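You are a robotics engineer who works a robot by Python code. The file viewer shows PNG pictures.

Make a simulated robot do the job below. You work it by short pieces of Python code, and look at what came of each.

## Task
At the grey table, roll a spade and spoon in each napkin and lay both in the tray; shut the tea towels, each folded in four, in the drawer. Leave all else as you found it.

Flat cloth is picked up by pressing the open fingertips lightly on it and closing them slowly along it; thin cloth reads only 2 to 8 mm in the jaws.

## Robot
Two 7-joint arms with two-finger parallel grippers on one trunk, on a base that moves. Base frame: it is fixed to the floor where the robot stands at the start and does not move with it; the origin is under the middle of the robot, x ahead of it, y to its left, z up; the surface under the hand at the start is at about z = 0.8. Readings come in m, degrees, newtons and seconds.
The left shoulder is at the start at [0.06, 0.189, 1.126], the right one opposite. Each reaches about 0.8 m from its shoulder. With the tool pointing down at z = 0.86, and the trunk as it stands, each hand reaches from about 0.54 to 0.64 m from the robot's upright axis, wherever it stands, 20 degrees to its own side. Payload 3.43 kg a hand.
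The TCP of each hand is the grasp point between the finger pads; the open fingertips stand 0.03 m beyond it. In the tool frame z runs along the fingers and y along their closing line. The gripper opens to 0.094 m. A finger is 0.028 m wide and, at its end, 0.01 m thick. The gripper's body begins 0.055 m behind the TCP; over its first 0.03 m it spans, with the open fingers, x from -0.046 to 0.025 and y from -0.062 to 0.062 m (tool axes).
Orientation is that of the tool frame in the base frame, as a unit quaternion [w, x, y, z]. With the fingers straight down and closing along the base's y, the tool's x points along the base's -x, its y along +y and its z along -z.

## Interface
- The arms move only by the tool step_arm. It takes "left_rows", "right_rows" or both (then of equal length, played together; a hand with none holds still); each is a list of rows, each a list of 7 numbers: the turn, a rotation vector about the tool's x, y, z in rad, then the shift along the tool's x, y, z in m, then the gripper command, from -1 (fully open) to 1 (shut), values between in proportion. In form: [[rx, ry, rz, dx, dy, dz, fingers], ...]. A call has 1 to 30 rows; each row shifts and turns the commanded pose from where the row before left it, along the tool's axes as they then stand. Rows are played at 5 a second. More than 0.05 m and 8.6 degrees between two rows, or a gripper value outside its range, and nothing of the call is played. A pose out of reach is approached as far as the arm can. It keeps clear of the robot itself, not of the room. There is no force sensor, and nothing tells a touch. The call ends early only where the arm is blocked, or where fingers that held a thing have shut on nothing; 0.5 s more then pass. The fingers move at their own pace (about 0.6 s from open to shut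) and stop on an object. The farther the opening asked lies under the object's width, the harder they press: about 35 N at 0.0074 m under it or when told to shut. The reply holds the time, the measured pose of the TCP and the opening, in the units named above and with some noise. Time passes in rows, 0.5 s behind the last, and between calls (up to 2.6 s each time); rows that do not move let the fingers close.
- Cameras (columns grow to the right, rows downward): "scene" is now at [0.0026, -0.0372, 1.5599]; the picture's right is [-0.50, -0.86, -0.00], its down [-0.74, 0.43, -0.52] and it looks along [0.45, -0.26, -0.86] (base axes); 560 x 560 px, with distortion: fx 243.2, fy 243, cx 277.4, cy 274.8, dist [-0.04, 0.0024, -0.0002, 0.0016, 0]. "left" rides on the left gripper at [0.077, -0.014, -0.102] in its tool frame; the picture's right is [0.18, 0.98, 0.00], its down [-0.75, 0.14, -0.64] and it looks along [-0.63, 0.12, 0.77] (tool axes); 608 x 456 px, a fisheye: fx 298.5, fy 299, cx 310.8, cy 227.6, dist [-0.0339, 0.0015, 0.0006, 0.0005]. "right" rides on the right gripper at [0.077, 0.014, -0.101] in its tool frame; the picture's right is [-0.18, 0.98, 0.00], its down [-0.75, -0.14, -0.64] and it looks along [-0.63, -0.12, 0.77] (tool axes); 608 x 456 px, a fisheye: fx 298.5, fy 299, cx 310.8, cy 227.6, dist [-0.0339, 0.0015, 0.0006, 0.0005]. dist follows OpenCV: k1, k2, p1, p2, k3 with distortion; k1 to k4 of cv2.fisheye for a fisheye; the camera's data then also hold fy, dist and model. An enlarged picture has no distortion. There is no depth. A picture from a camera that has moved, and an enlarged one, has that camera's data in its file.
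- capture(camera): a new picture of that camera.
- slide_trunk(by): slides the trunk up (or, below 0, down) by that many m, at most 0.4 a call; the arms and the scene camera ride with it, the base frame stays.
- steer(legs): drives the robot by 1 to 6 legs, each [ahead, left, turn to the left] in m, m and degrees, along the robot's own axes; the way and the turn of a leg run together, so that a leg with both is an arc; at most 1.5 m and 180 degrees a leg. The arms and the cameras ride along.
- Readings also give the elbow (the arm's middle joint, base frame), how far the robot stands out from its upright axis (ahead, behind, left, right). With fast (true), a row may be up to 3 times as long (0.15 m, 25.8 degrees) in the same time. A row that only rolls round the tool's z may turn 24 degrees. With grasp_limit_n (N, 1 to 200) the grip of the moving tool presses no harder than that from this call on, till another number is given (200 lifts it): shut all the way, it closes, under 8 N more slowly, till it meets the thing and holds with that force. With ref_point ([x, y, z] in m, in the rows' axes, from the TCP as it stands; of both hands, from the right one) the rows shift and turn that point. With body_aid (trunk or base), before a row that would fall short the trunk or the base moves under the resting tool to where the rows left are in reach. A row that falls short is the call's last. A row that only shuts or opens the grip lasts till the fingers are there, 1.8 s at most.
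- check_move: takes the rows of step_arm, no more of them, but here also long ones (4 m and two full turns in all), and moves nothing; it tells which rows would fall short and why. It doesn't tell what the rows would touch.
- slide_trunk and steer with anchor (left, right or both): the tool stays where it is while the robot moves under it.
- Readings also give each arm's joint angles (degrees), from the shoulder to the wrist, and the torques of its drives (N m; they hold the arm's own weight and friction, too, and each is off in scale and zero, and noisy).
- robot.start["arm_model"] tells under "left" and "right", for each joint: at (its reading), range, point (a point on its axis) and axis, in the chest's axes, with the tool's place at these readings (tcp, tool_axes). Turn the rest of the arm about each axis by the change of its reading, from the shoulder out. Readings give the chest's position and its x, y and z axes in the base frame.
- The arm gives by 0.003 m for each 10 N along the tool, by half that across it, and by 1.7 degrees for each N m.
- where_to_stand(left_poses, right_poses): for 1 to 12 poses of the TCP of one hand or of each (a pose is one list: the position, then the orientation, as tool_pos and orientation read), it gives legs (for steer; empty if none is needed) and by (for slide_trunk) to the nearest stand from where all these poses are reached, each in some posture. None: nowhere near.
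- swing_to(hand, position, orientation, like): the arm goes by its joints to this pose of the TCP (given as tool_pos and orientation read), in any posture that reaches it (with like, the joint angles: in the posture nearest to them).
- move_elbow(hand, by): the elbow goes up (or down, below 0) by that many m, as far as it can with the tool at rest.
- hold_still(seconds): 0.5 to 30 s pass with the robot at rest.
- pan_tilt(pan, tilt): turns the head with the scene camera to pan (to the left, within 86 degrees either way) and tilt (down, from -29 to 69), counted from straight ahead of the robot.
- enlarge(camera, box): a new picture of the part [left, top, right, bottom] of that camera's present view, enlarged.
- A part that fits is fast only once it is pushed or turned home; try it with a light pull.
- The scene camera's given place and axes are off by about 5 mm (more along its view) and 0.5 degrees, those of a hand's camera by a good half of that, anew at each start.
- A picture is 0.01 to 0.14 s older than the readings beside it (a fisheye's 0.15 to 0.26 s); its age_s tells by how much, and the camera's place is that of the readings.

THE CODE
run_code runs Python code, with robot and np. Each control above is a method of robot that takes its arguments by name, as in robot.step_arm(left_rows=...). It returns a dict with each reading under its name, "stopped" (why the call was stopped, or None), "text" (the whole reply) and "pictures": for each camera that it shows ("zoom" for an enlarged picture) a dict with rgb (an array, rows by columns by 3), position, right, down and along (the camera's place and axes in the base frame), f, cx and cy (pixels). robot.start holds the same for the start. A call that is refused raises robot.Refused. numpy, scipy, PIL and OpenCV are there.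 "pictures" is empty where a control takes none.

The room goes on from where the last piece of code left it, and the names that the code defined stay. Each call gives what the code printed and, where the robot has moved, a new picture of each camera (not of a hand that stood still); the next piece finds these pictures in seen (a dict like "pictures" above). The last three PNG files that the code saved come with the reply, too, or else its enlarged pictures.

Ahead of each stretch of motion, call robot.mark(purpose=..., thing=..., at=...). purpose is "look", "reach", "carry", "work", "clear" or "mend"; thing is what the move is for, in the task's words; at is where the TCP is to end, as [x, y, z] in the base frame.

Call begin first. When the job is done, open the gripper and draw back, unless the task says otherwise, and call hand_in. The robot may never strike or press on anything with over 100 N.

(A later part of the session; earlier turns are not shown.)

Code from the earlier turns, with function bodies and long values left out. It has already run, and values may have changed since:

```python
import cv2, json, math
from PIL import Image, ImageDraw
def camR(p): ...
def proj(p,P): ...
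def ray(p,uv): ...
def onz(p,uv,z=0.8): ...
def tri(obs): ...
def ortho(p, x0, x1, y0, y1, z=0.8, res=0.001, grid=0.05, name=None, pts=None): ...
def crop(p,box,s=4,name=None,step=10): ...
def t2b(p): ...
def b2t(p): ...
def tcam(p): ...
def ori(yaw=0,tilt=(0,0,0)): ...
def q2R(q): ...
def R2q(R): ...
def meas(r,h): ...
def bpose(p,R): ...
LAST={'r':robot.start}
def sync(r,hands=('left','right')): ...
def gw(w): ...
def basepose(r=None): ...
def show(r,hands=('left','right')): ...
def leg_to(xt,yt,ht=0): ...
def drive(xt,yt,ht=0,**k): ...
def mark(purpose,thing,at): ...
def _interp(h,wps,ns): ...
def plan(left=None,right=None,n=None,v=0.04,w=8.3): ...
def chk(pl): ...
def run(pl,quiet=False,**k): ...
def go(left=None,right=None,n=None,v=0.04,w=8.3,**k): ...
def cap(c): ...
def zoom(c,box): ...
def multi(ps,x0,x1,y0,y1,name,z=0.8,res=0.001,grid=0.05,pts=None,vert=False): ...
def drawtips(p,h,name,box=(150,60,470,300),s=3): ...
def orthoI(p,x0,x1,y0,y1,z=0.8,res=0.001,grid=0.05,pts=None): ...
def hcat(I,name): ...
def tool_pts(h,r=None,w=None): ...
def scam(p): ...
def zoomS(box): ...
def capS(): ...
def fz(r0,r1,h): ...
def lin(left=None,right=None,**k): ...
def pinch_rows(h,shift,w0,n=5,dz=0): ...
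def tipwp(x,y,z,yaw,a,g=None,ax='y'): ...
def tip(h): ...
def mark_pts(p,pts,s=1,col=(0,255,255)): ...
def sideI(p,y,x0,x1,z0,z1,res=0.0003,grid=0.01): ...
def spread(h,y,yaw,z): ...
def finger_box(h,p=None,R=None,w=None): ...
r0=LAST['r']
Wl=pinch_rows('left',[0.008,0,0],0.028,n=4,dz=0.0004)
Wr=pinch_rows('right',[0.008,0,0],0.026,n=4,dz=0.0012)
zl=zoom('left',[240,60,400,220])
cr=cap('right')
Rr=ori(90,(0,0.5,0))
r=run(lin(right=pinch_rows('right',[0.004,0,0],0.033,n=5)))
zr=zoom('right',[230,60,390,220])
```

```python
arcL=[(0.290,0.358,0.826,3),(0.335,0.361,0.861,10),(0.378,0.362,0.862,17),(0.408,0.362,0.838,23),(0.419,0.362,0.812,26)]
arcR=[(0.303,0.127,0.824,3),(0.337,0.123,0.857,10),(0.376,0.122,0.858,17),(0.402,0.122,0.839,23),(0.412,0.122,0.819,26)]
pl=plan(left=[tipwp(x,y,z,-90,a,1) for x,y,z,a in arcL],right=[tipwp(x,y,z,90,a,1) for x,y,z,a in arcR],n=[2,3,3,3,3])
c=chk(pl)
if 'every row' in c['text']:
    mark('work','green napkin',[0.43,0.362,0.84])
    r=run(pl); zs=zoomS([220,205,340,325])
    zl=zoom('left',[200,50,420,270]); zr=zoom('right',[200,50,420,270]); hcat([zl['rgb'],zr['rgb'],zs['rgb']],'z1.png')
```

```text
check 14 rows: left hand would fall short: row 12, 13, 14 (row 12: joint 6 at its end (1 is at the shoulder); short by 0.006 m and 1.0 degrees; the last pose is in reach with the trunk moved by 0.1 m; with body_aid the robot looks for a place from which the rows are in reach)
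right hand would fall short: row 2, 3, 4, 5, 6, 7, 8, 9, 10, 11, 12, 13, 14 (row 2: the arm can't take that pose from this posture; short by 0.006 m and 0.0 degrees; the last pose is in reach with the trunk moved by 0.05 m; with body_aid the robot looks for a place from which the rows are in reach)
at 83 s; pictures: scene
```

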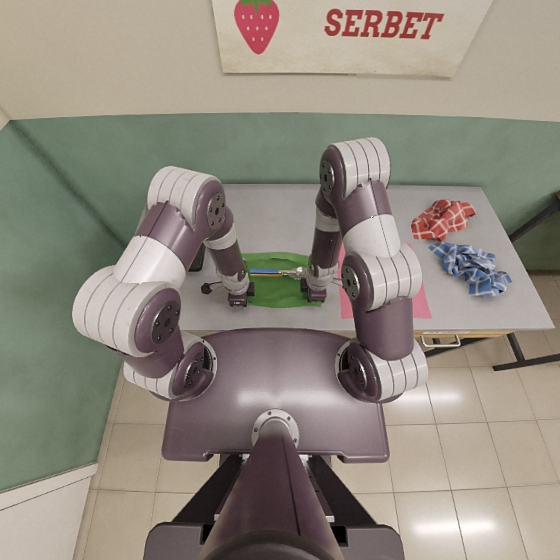

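```python
def mk(al,ar):
    return plan(left=[tipwp(x,y,z,-90,a,1) for (x,y,z,_),a in zip(arcL,al)],right=[tipwp(x,y,z,90,a,1) for (x,y,z,_),a in zip(arcR,ar)],n=[2,3,3,3,3])
for al,ar in [([0,0,0,0,0],[0,0,0,0,0]),([0,3,8,13,16],[0,0,5,12,16]),([2,6,10,14,16],[2,6,10,14,16])]:
    c=chk(mk(al,ar))
```

```text
check 14 rows: every row is in reach
check 14 rows: every row is in reach
check 14 rows: right hand would fall short: row 3 (row 3: the arm can't take that pose from this posture; short by 0.017 m and 1.0 degrees; another posture of the arm reaches the last pose; with body_aid the robot looks for a place from which the rows are in reach)
at 83 s; pictures: scene
```

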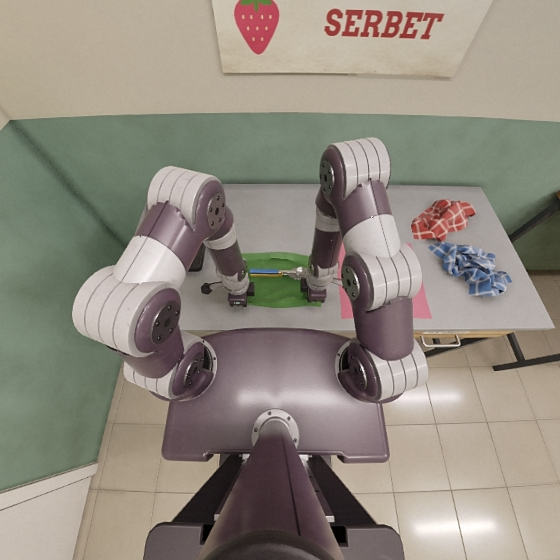

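```python
mark('work','green napkin',[0.425,0.362,0.84])
r=run(mk([0,3,8,13,16],[0,0,5,12,16])); zs=zoomS([220,205,340,325])
zl=zoom('left',[200,50,420,270]); zr=zoom('right',[200,50,420,270]); hcat([zl['rgb'],zr['rgb'],zs['rgb']],'z1.png')
```

```text
t 86.6 stopped None base_t [-0.0153  0.2456  0.6   ] chest z 1.126
  left p [0.4275 0.3612 0.8413] err [ 0.0002 -0.0008  0.0005] rot err [-0.4 -0.2  0.1] w 0.0019 q [-9.6, 45.7, 25.8, 78.0, 4.0, 46.1, -83.9] tau [2.46, -13.91, -8.9, -1.98, -0.97, 0.41, 0.16]
  right p [0.4212 0.1235 0.8497] err [0.001  0.0015 0.0019] rot err [ 0.5 -0.3  0. ] w 0.0015 q [-8.4, 57.9, -3.9, 99.8, 4.2, 41.5, -84.9] tau [1.9, -15.44, -8.13, -1.31, -0.79, 0.6, 0.14]
at 87 s; pictures: scene, right, left, z1.png
```

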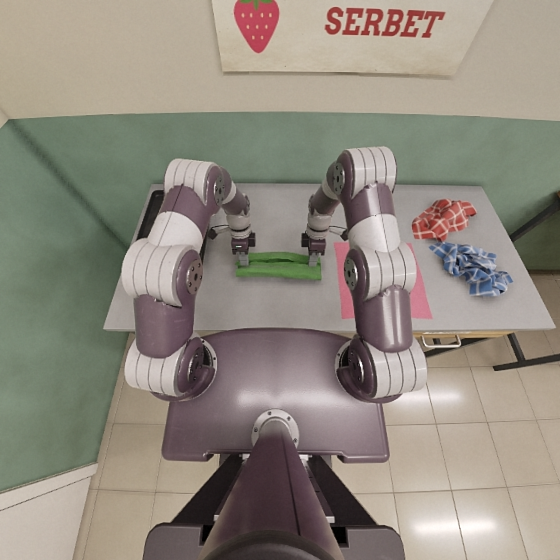

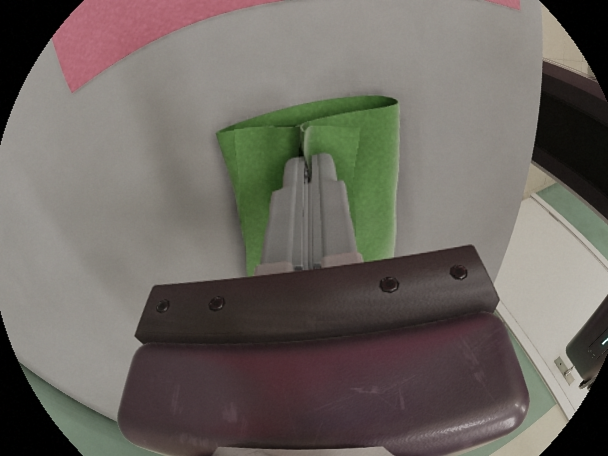

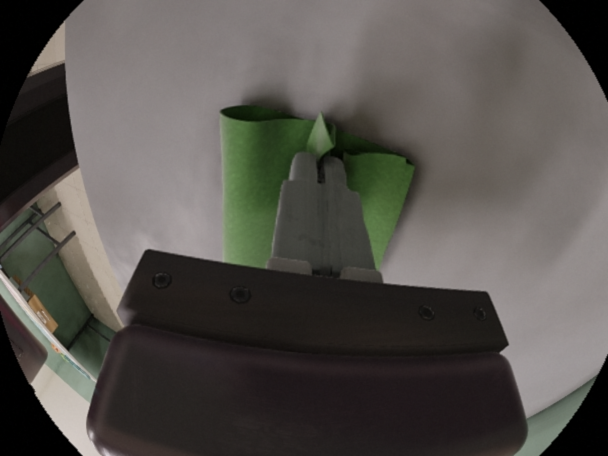

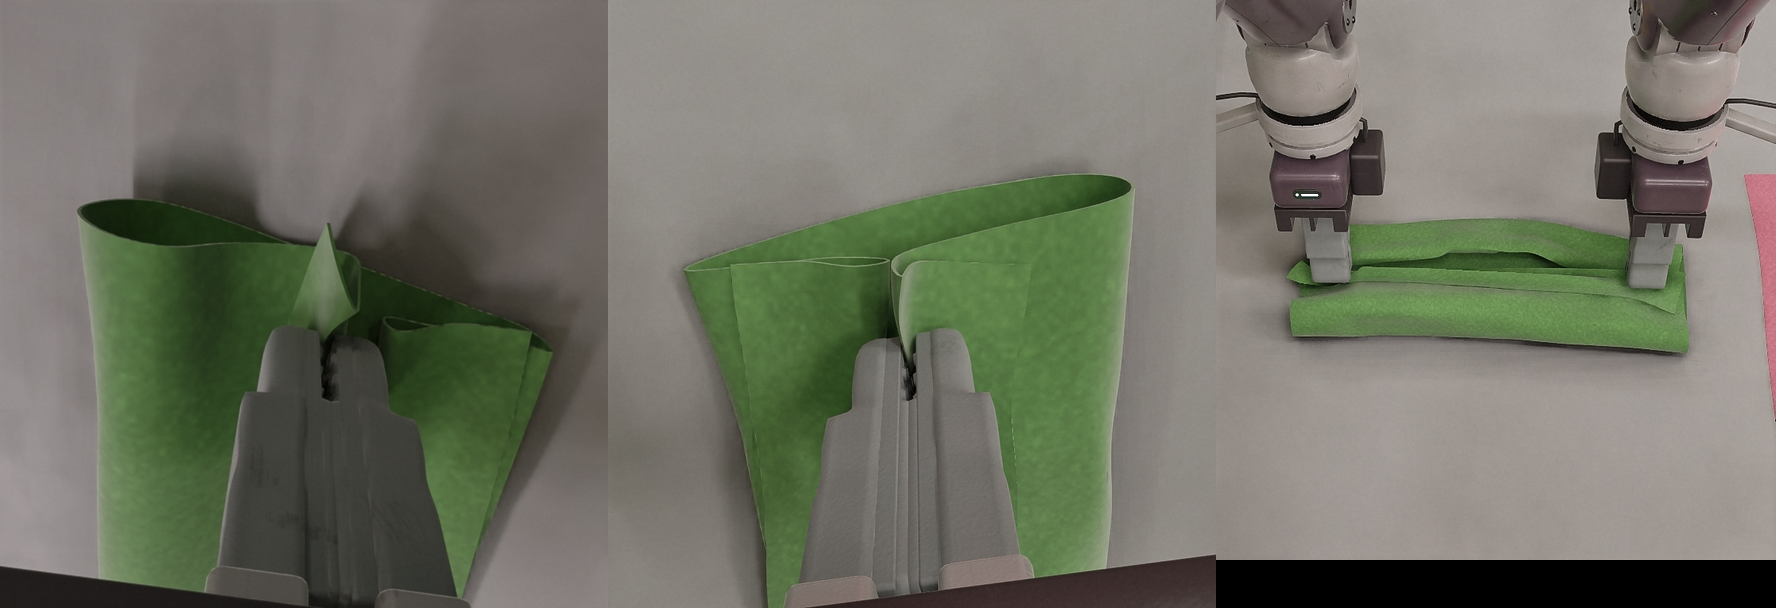

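```python
mark('clear','green napkin',[0.44,0.36,0.88])
sL=[(0.421,0.359,0.809,16,1),(0.421,0.359,0.809,16,gw(0.014)),(0.432,0.360,0.835,12,gw(0.018)),(0.425,0.35,0.865,4,gw(0.03))]
sR=[(0.417,0.125,0.814,16,1),(0.417,0.125,0.814,16,gw(0.014)),(0.428,0.124,0.838,12,gw(0.018)),(0.43,0.10,0.865,4,gw(0.03))]
pl=plan(left=[tipwp(x,y,z,-90,a,g) for x,y,z,a,g in sL],right=[tipwp(x,y,z,90,a,g) for x,y,z,a,g in sR],n=[2,2,2,2])
c=chk(pl)
if 'every row' in c['text']:
    r=run(pl); zs=zoomS([220,205,340,325])
    zl=zoom('left',[180,20,440,280]); zr=zoom('right',[180,20,440,280]); hcat([zl['rgb'],zr['rgb'],zs['rgb']],'z1.png')
    hcat([orthoI(zs,0.32,0.50,0.06,0.42,z=0.81,res=0.0003,grid=0.02)],'z2.png')
```

```text
check 8 rows: every row is in reach
t 98.0 stopped None base_t [-0.0153  0.2456  0.6   ] chest z 1.1258
  left p [0.4267 0.3508 0.8937] err [-0.0004  0.0008 -0.0012] rot err [-0.1 -0.   0.1] w 0.03 q [-12.1, 30.6, 29.1, 89.4, 1.5, 34.8, -79.5] tau [0.39, -11.9, -10.03, -3.14, 0.06, 0.23, 0.16]
  right p [0.4327 0.1002 0.8961] err [0.0006 0.0002 0.0012] rot err [ 0.2 -0.2  0.1] w 0.0296 q [-5.9, 46.2, -2.7, 109.9, 1.2, 30.4, -84.8] tau [-0.05, -14.25, -8.2, -2.17, 0.03, 0.25, 0.15]
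at 98 s; pictures: scene, right, left, z1.png, z2.png
```

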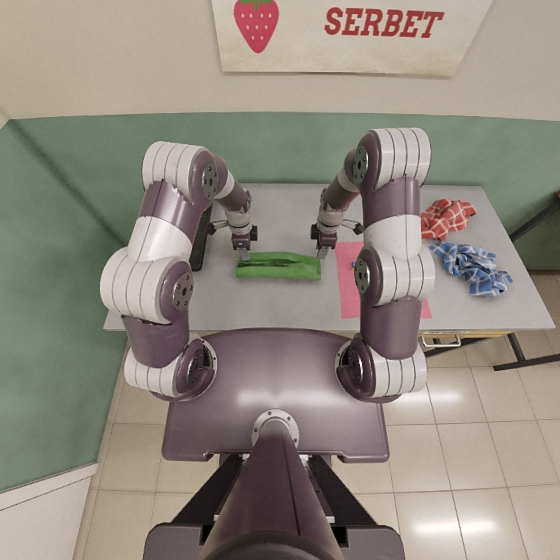

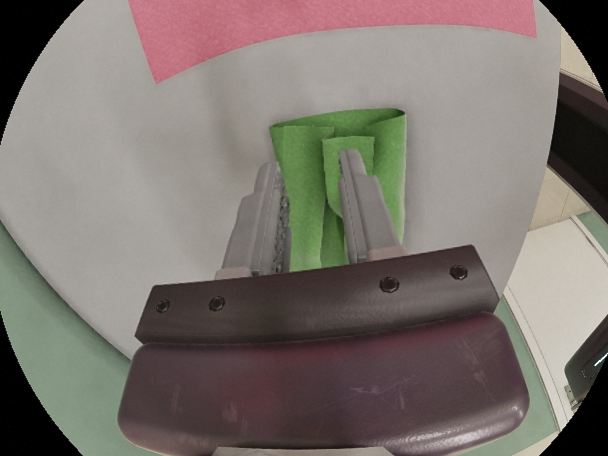

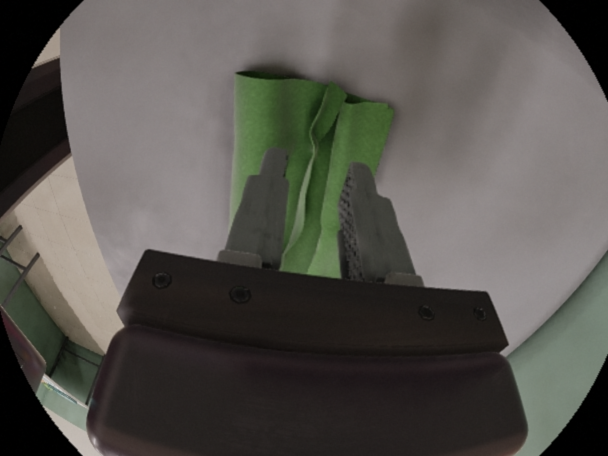

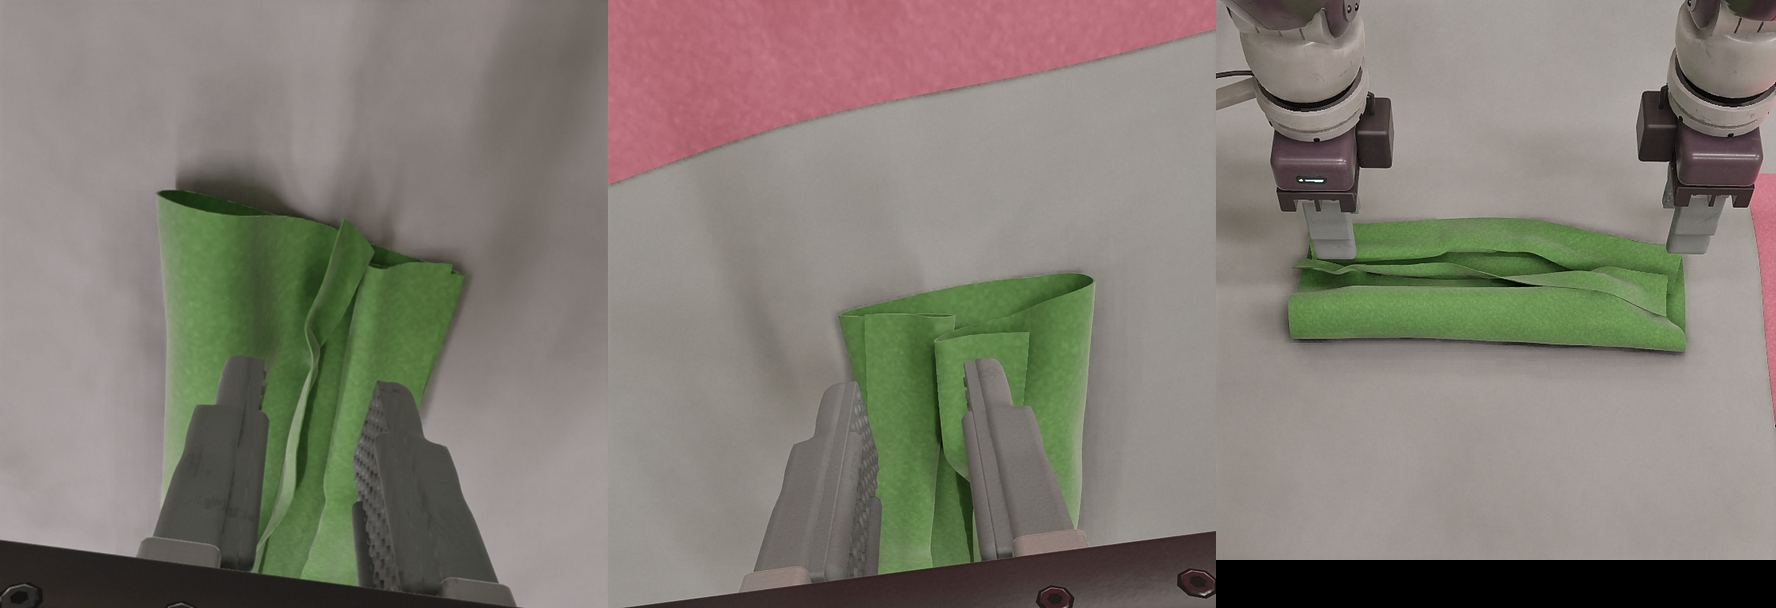

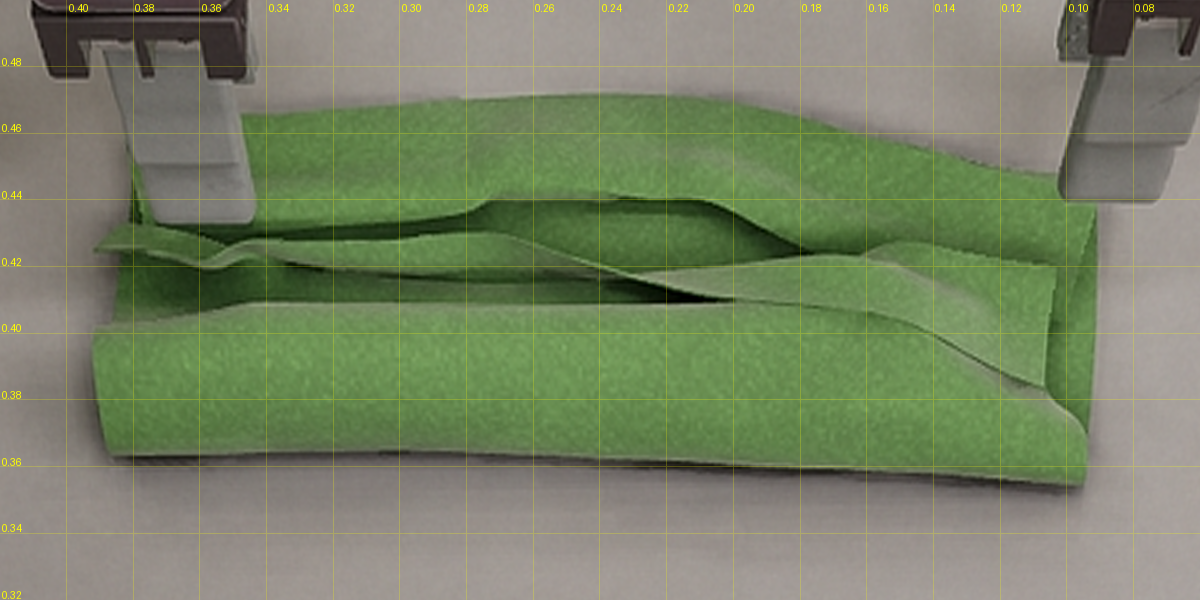

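```python
mark('mend','green napkin',[0.382,0.25,0.834])
pl=plan(left=[([0.384,0.255,0.875],ori(-90),gw(0.086)),([0.382,0.250,0.8335],ori(-90),gw(0.086))],
        right=[([0.44,0.05,0.90],ori(90),gw(0.034)),([0.45,0.03,0.90],ori(90),gw(0.034))],n=[4,4])
c=chk(pl)
if 'every row' in c['text']:
    r=run(pl)
    r=run(lin(left=[(None,None,gw(w)) for w in (0.072,0.058,0.044,0.03)]+[(None,None,1)]),grasp_limit_n=20)
    zs=zoomS([220,205,340,325])
```

```text
check 8 rows: every row is in reach
t 100.6 stopped None base_t [-0.0153  0.2456  0.6   ] chest z 1.1258
  left p [0.3814 0.2502 0.8328] err [-0.0006  0.0002 -0.0007] rot err [-0.1 -0.1  0.2] w 0.0859 q [-28.9, 35.1, 34.5, 89.3, 0.1, 20.7, -61.4] tau [0.5, -12.45, -9.12, -2.05, 0.0, 0.04, 0.12]
  right p [0.4504 0.0306 0.9002] err [0.0004 0.0006 0.0002] rot err [-0.1 -0.2 -0. ] w 0.0327 q [3.8, 45.2, -2.2, 109.4, -0.3, 27.2, -93.2] tau [-0.08, -15.12, -8.02, -1.84, 0.04, 0.01, 0.17]
t 103.9 stopped None base_t [-0.0153  0.2456  0.6   ] chest z 1.1258
  left p [0.3817 0.25   0.8332] err [-0.0003 -0.     -0.0003] rot err [ 0.   0.  -0.3] w 0.0247 q [-28.9, 35.2, 34.4, 89.2, 0.0, 21.1, -61.7] tau [0.34, -11.91, -9.41, -2.47, -0.07, 0.11, 0.19]
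at 104 s; pictures: scene, right, left, 148_zoom.png
```

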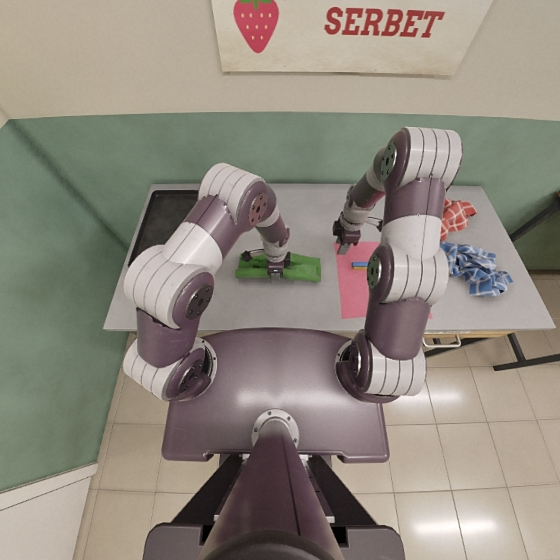

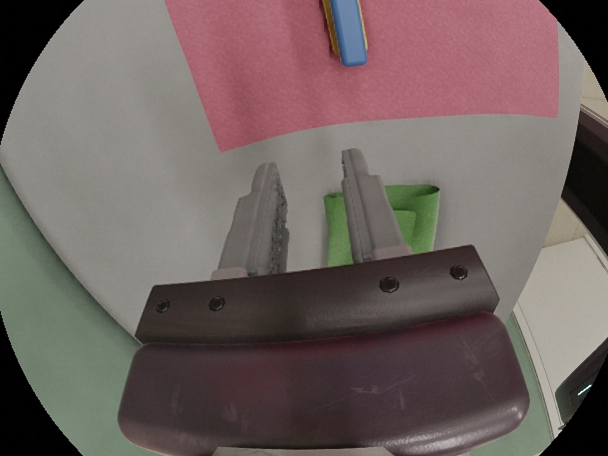

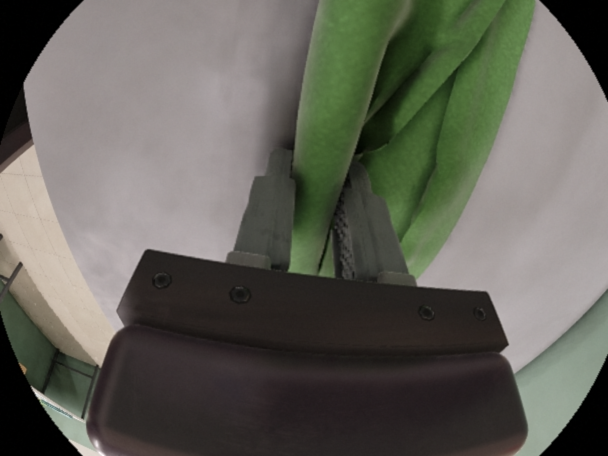

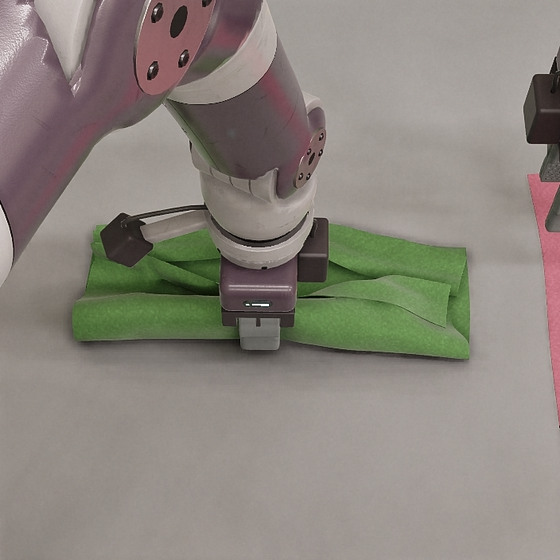

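```python
mark('mend','green napkin',[0.46,0.25,1.01])
pl=plan(left=[([0.395,0.25,0.87],None,1),([0.435,0.25,0.94],None,1),([0.455,0.25,1.0],None,1)],n=[3,4,4])
c=chk(pl)
if 'every row' in c['text']:
    r=run(pl); zs=zoomS([205,170,355,320]); cr=cap('right'); hcat([zs['rgb'],cr['rgb']],'z1.png')
```

```text
check 11 rows: every row is in reach
t 107.1 stopped None base_t [-0.0153  0.2456  0.6   ] chest z 1.1261
  left p [0.4542 0.2512 0.9998] err [-0.0008  0.0012 -0.0002] rot err [-0.2  0.  -0.3] w 0.0247 q [-24.3, 27.9, 19.6, 81.4, 0.1, 51.0, -66.4] tau [0.82, -13.26, -10.59, -4.24, -0.01, 0.03, 0.1]
at 107 s; pictures: scene, left, z1.png
```

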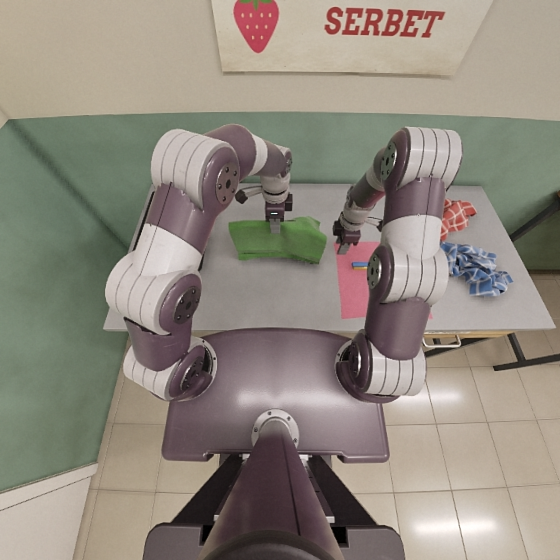

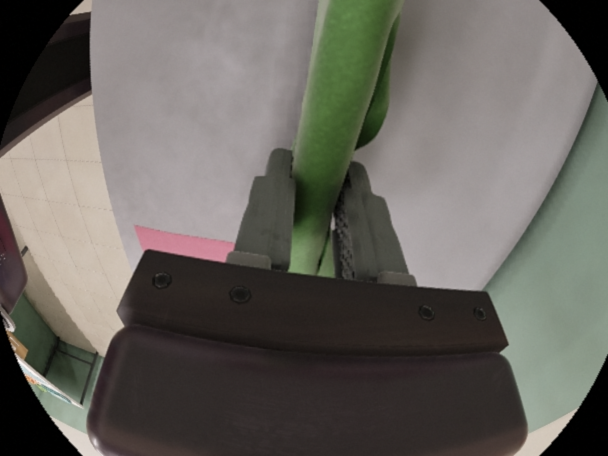

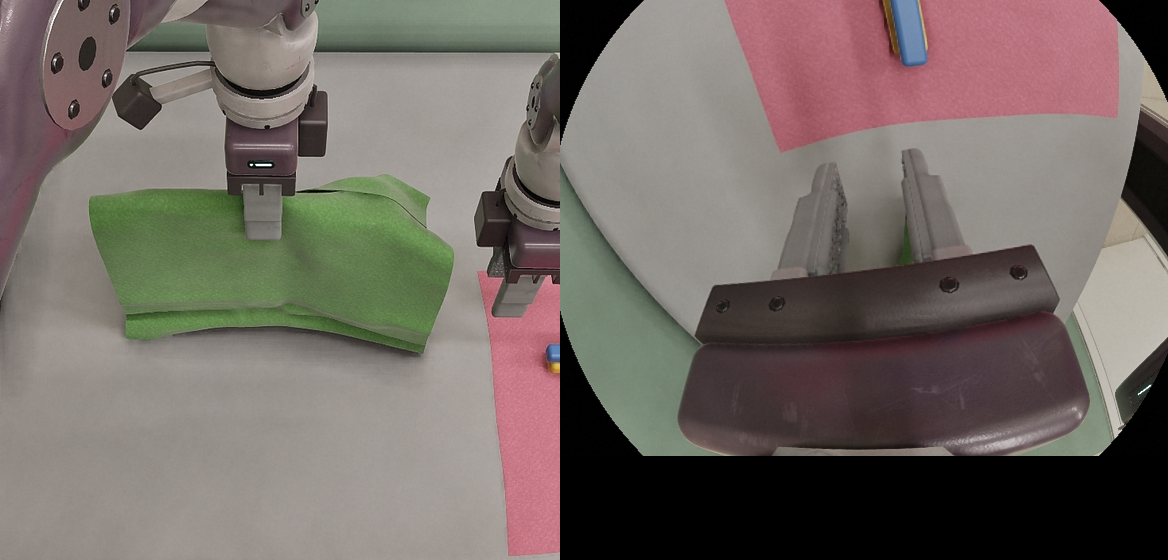

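```python
def frontI(p,x,y0,y1,z0,z1,res=0.0005,grid=0.02):
    "view rectified on the upright plane x=const; left = +y, up = +z"
    H=int((z1-z0)/res);W=int((y1-y0)/res)
    Z,Y=np.meshgrid(z1-(np.arange(H)+.5)*res,y1-(np.arange(W)+.5)*res,indexing='ij')
    uv=proj(p,np.stack([np.full_like(Y,x),Y,Z],-1)).astype(np.float32)
    I=Image.fromarray(cv2.remap(p['rgb'],uv[...,0],uv[...,1],cv2.INTER_CUBIC)).convert('RGBA');O=Image.new('RGBA',I.size,(0,0,0,0));D=ImageDraw.Draw(O)
    for y in np.arange(np.ceil(y0/grid)*grid,y1,grid): c=(y1-y)/res;D.line([(c,0),(c,H)],fill=(255,255,0,60));D.text((c+1,1),'%.2f'%y,fill=(255,255,0,255))
    for z in np.arange(np.ceil(z0/grid)*grid,z1,grid): c=(z1-z)/res;D.line([(0,c),(W,c)],fill=(255,255,0,60));D.text((1,c-11),'%.2f'%z,fill=(255,255,0,255))
    return Image.alpha_composite(I,O).convert('RGB')
za=zoomS([224,200,284,272]); zb=zoomS([272,200,332,272])
hcat([Image.fromarray(z['rgb']).resize((int(z['rgb'].shape[1]*1.5),int(z['rgb'].shape[0]*1.5)),Image.BICUBIC) for z in (za,zb)],'z1.png')
hcat([frontI(zs,0.443,0.06,0.44,0.76,1.06,res=0.0004)],'z2.png')
```

```text
at 108 s; pictures: z1.png, z2.png
```

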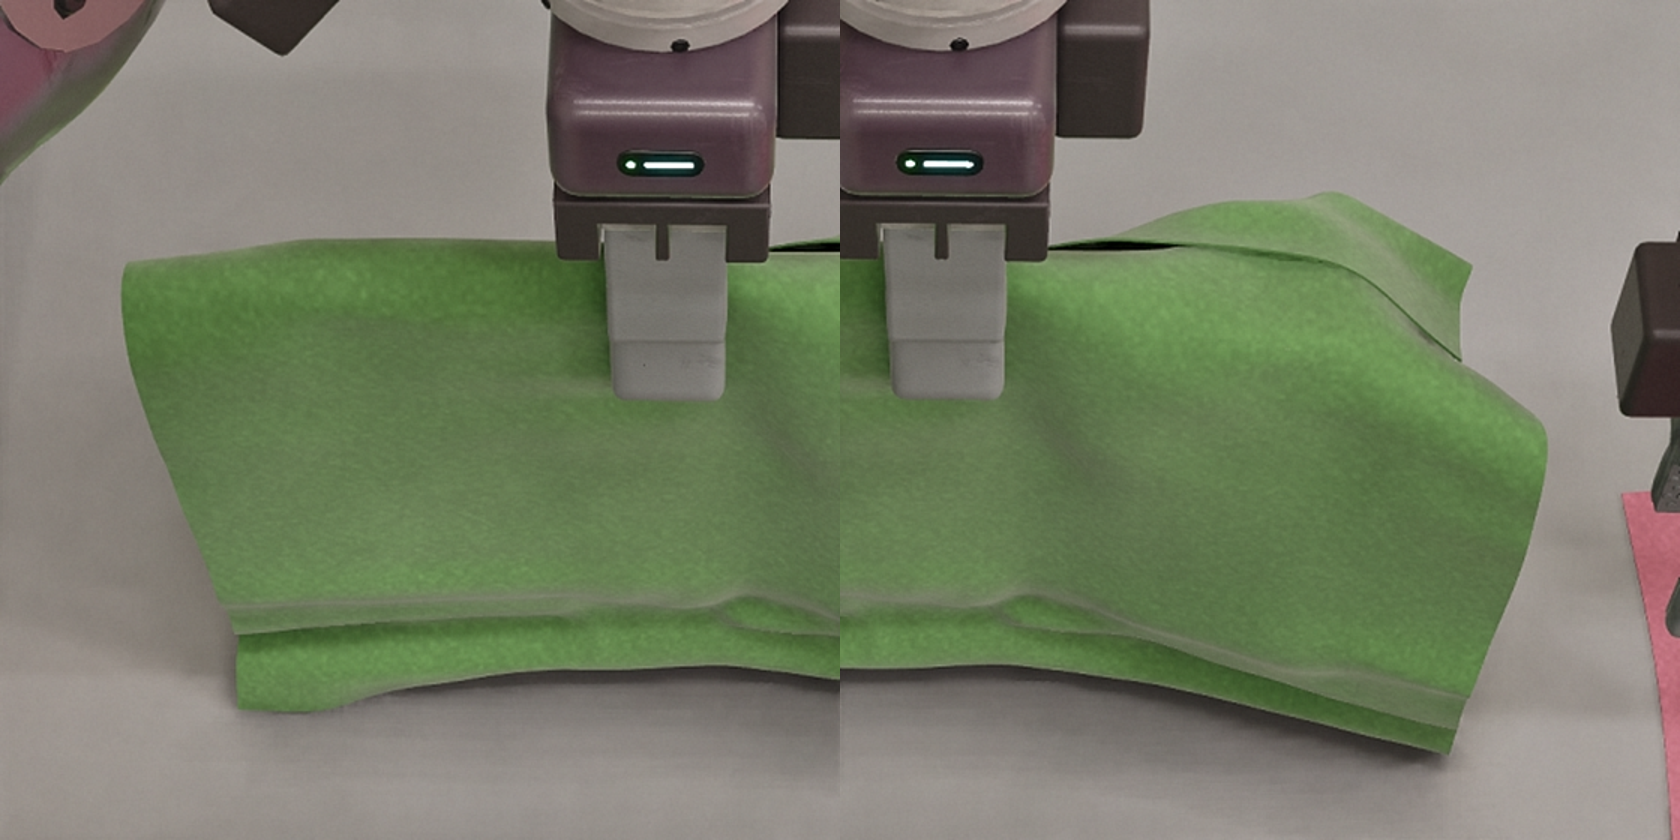

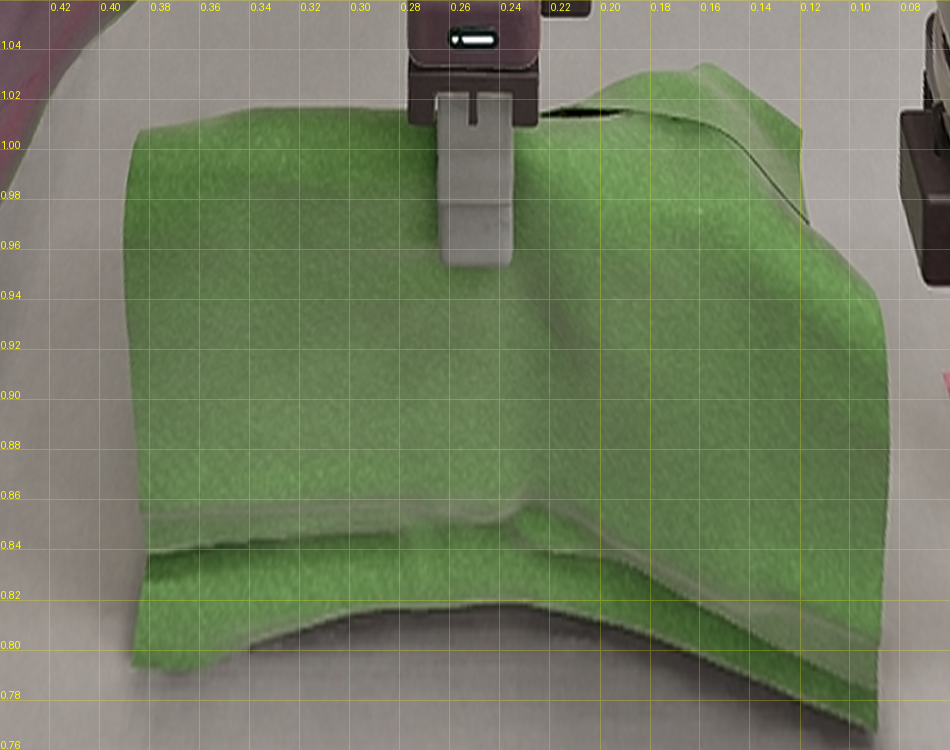

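```python
cl=cap('left'); print(cl['position'])
for z in (0.96,0.85,0.83): print(z,onz(cl,[(389,95),(378,135),(360,148),(400,20)],z))
zl=zoom('left',[270,0,450,180])
print(onz(zs,[(128,338),(200,330),(270,326),(350,338),(422,353)],0.80))
```

```text
[0.4387 0.3289 1.1017]
0.96 [[0.4822 0.3015 0.96  ]
 [0.4827 0.2791 0.96  ]
 [0.4754 0.2697 0.96  ]
 [0.4777 0.3403 0.96  ]]
0.85 [[0.516  0.2802 0.85  ]
 [0.5168 0.2404 0.85  ]
 [0.5039 0.2237 0.85  ]
 [0.508  0.3491 0.85  ]]
0.83 [[0.5221 0.2763 0.83  ]
 [0.5231 0.2333 0.83  ]
 [0.5091 0.2154 0.83  ]
 [0.5135 0.3507 0.83  ]]
[[0.4394 0.3838 0.8   ]
 [0.449  0.3134 0.8   ]
 [0.4541 0.2442 0.8   ]
 [0.4407 0.1654 0.8   ]
 [0.4241 0.0958 0.8   ]]
at 108 s; pictures: 158_zoom.png
```

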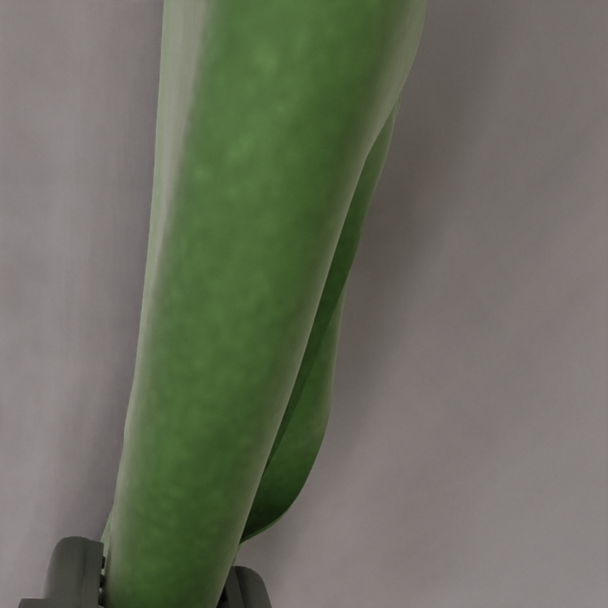

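```python
pts=[(0.485,1.012,-5),(0.52,1.02,-11),(0.478,0.995,-6),(0.440,0.964,-2),(0.410,0.926,0),(0.385,0.888,0),(0.364,0.860,0),(0.348,0.844,0),(0.339,0.837,0),(0.336,0.8345,0)]
pl=lin(left=[([x,0.25,z],ori(-90,(0,a,0)),1) for x,z,a in pts])
print([round(float(np.linalg.norm(r_[3:6])),4) for r_ in pl['left'][0]])
c=chk(pl)
if 'every row' in c['text']:
    mark('mend','green napkin',[0.336,0.25,0.8345])
    r=run(pl); zs=zoomS([215,205,345,335]); hcat([orthoI(zs,0.26,0.56,0.06,0.42,z=0.803,res=0.0004,grid=0.02)],'z2.png')
```

```text
[0.0323, 0.0359, 0.0489, 0.049, 0.0484, 0.0455, 0.035, 0.0226, 0.0114, 0.0039]
check 10 rows: every row is in reach
t 109.9 stopped None base_t [-0.0153  0.2456  0.6   ] chest z 1.1262
  left p [0.3352 0.2515 0.8341] err [-0.0008  0.0015 -0.0004] rot err [ 0.1 -0.2 -0. ] w 0.0247 q [-32.5, 29.2, 38.9, 96.8, -0.9, 14.8, -56.9] tau [0.41, -10.85, -8.22, -1.46, 0.05, 0.24, 0.1]
at 110 s; pictures: scene, left, z2.png
```

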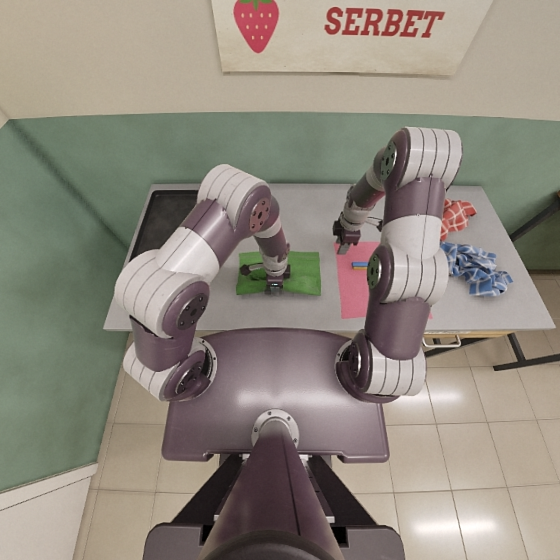

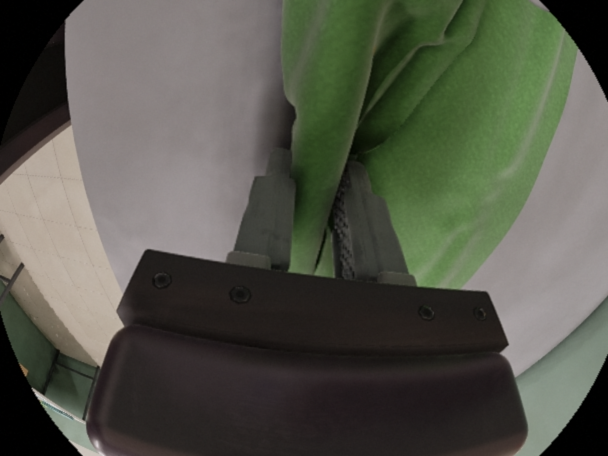

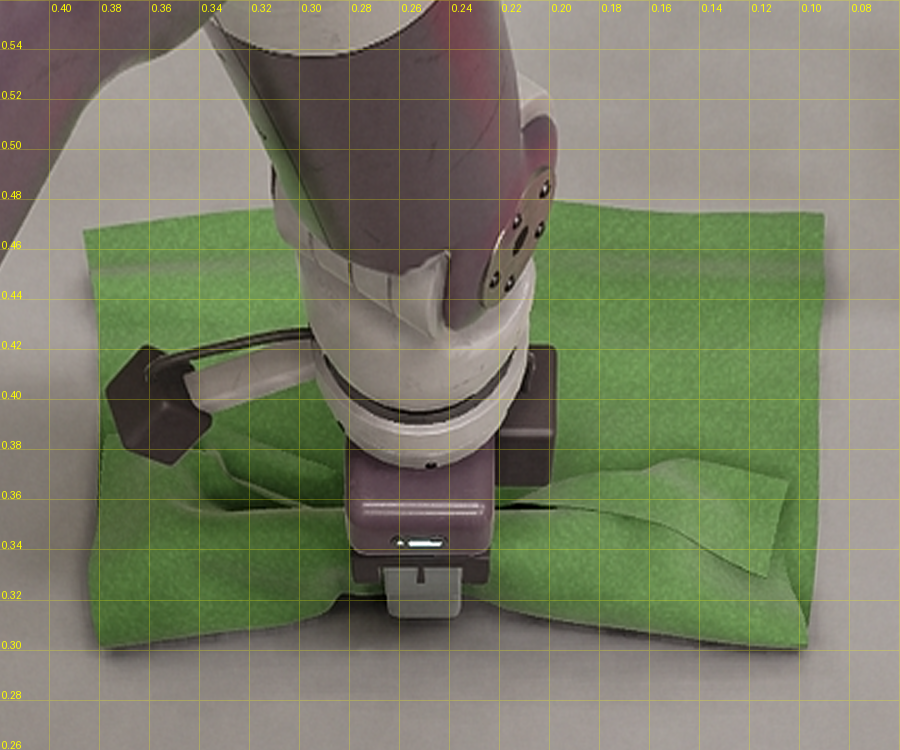

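```python
mark('clear','green napkin',[0.34,0.255,0.875])
r=go(left=[(None,None,gw(0.04)),([0.338,0.253,0.875],None,gw(0.044))],n=[2,3],grasp_limit_n=200)
mark('reach','green napkin',[0.447,0.353,0.853])
pl=plan(left=[([0.43,0.34,0.875],ori(-90),gw(0.036)),([0.447,0.353,0.853],ori(-90),gw(0.034))],right=[([0.45,0.11,0.875],ori(90),gw(0.034)),([0.451,0.128,0.853],ori(90),gw(0.034))],n=[4,2])
r=run(pl)
cl=cap('left');cr=cap('right');zs=zoomS([220,210,340,330])
hcat([orthoI(cl,0.28,0.50,0.28,0.42,z=0.802,res=0.0003,grid=0.01,pts=finger_box('left')),orthoI(cr,0.28,0.50,0.07,0.21,z=0.796,res=0.0003,grid=0.01,pts=finger_box('right'))],'z2.png')
zl=zoom('left',[120,20,400,300]); zr=zoom('right',[220,20,500,300]); hcat([zl['rgb'],zr['rgb'],zs['rgb']],'z1.png')
```

```text
t 111.6 stopped None base_t [-0.0153  0.2456  0.6   ] chest z 1.1261
  left p [0.3372 0.2541 0.8744] err [-0.0008  0.0011 -0.0006] rot err [-0.2 -0.1 -0.2] w 0.0441 q [-31.8, 23.1, 36.6, 100.3, 0.2, 19.7, -58.8] tau [0.72, -10.13, -9.03, -2.18, -0.05, 0.19, 0.16]
t 113.6 stopped None base_t [-0.0153  0.2456  0.6   ] chest z 1.126
  left p [0.4463 0.3546 0.8521] err [-0.0007  0.0016 -0.0009] rot err [-0.1 -0.1 -0.2] w 0.0331 q [-11.4, 36.1, 31.5, 85.4, 0.2, 26.8, -79.2] tau [0.91, -13.15, -9.54, -2.56, -0.04, 0.03, 0.1]
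  right p [0.4512 0.1299 0.8534] err [0.0002 0.0019 0.0004] rot err [-0.  -0.2 -0.1] w 0.0327 q [-10.0, 51.6, 0.5, 104.7, 0.0, 22.8, -79.6] tau [0.56, -15.01, -8.51, -1.89, 0.09, 0.12, 0.11]
at 114 s; pictures: scene, right, left, z2.png, z1.png
```

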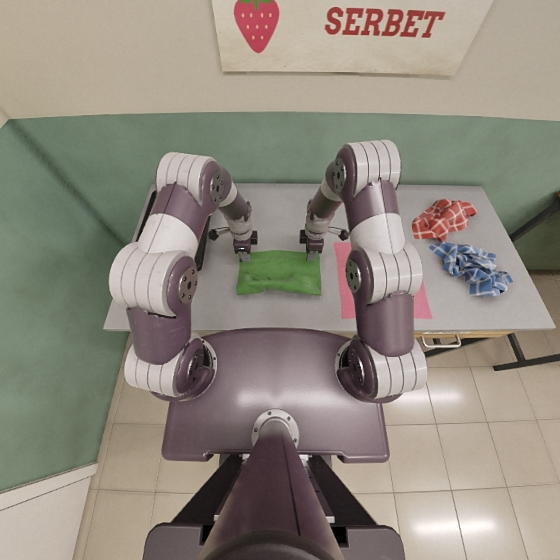

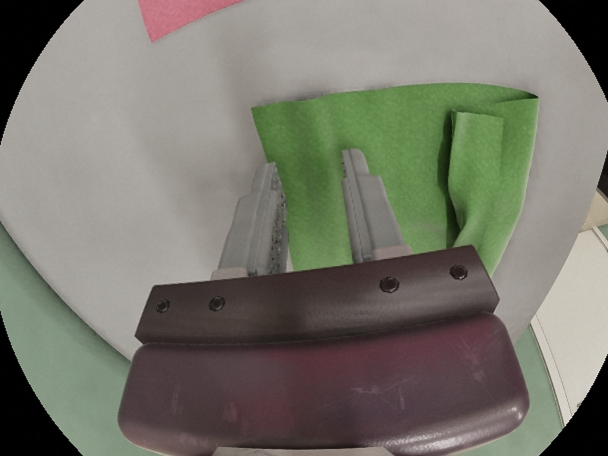

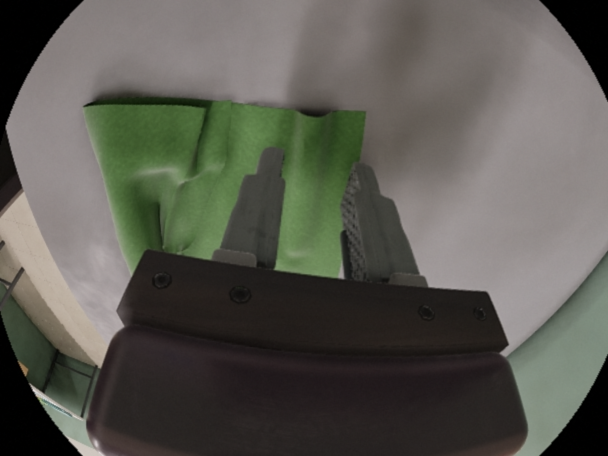

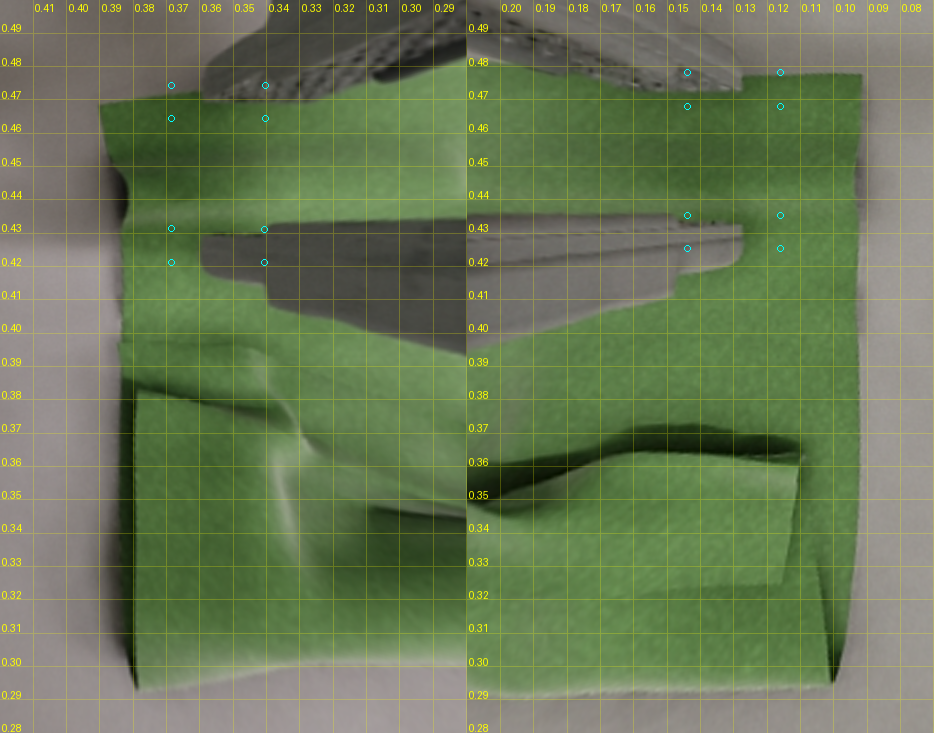

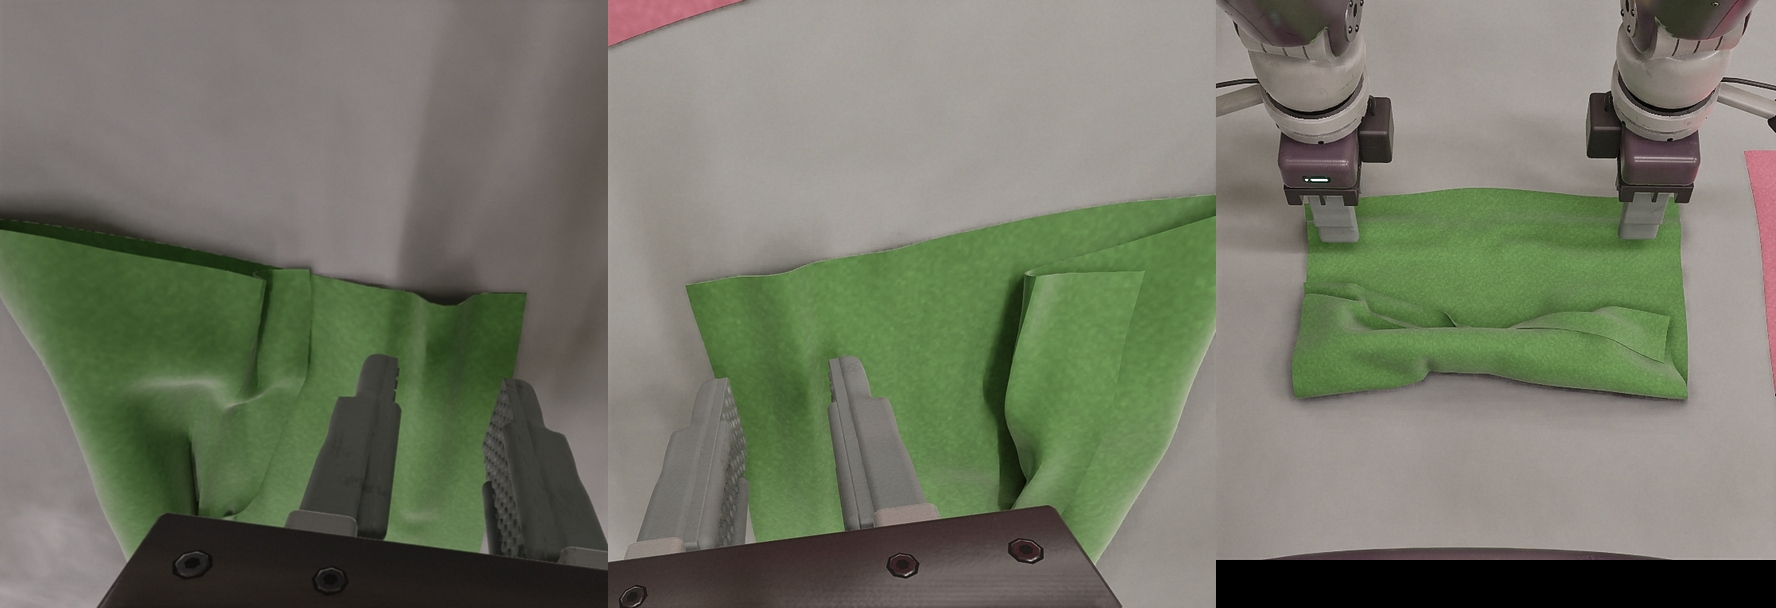

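```python
r0=LAST['r']
mark('reach','green napkin',[0.455,0.352,0.8275])
r=go(left=[([0.455,0.351,0.8275],ori(-90),gw(0.028))],right=[([0.4585,0.127,0.828],ori(90,(0,0.25,0)),gw(0.028))],n=[4])
print(fz(r0,r,'left'),fz(r0,r,'right'))
mark('work','green napkin',[0.449,0.352,0.8275])
r=run(lin(left=pinch_rows('left',[-0.006,0,0],0.028,n=5),right=pinch_rows('right',[-0.006,0,0],0.028,n=5)))
zl=zoom('left',[240,60,400,220]); zr=zoom('right',[230,60,390,220]); hcat([zl['rgb'],zr['rgb']],'z1.png')
```

```text
t 114.9 stopped None base_t [-0.0153  0.2456  0.6   ] chest z 1.1264
  left p [0.4541 0.3525 0.829 ] err [-0.0009  0.0015  0.0015] rot err [ 0.   0.2 -0.1] w 0.027 q [-11.5, 41.1, 31.1, 81.3, 0.1, 26.5, -79.0] tau [0.17, -10.66, -8.08, -2.25, 0.03, -0.18, 0.16]
  right p [0.4589 0.1289 0.83  ] err [0.0004 0.0019 0.002 ] rot err [-0.1 -0.2 -0.2] w 0.0277 q [-9.7, 56.0, 0.9, 100.7, 0.0, 22.3, -79.9] tau [0.17, -13.96, -7.32, -1.13, 0.07, 0.17, 0.14]
[5.9 4.6 2. ] [2.5 4.1 5.6]
t 116.4 stopped None base_t [-0.0152  0.2456  0.6   ] chest z 1.1262
  left p [0.4492 0.3519 0.8295] err [0.0002 0.0009 0.002 ] rot err [-0.  -0.3  0.1] w 0.0015 q [-11.8, 39.9, 31.9, 82.7, -0.2, 25.0, -78.2] tau [0.4, -9.55, -6.42, -0.65, 0.01, 0.44, 0.14]
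  right p [0.4546 0.1284 0.8301] err [0.0021 0.0014 0.0021] rot err [-0.  -0.6 -0. ] w 0.0015 q [-9.8, 55.2, 1.5, 102.0, -0.2, 21.0, -79.7] tau [0.41, -13.42, -5.95, -0.23, 0.16, 0.26, 0.1]
at 116 s; pictures: scene, right, left, z1.png
```

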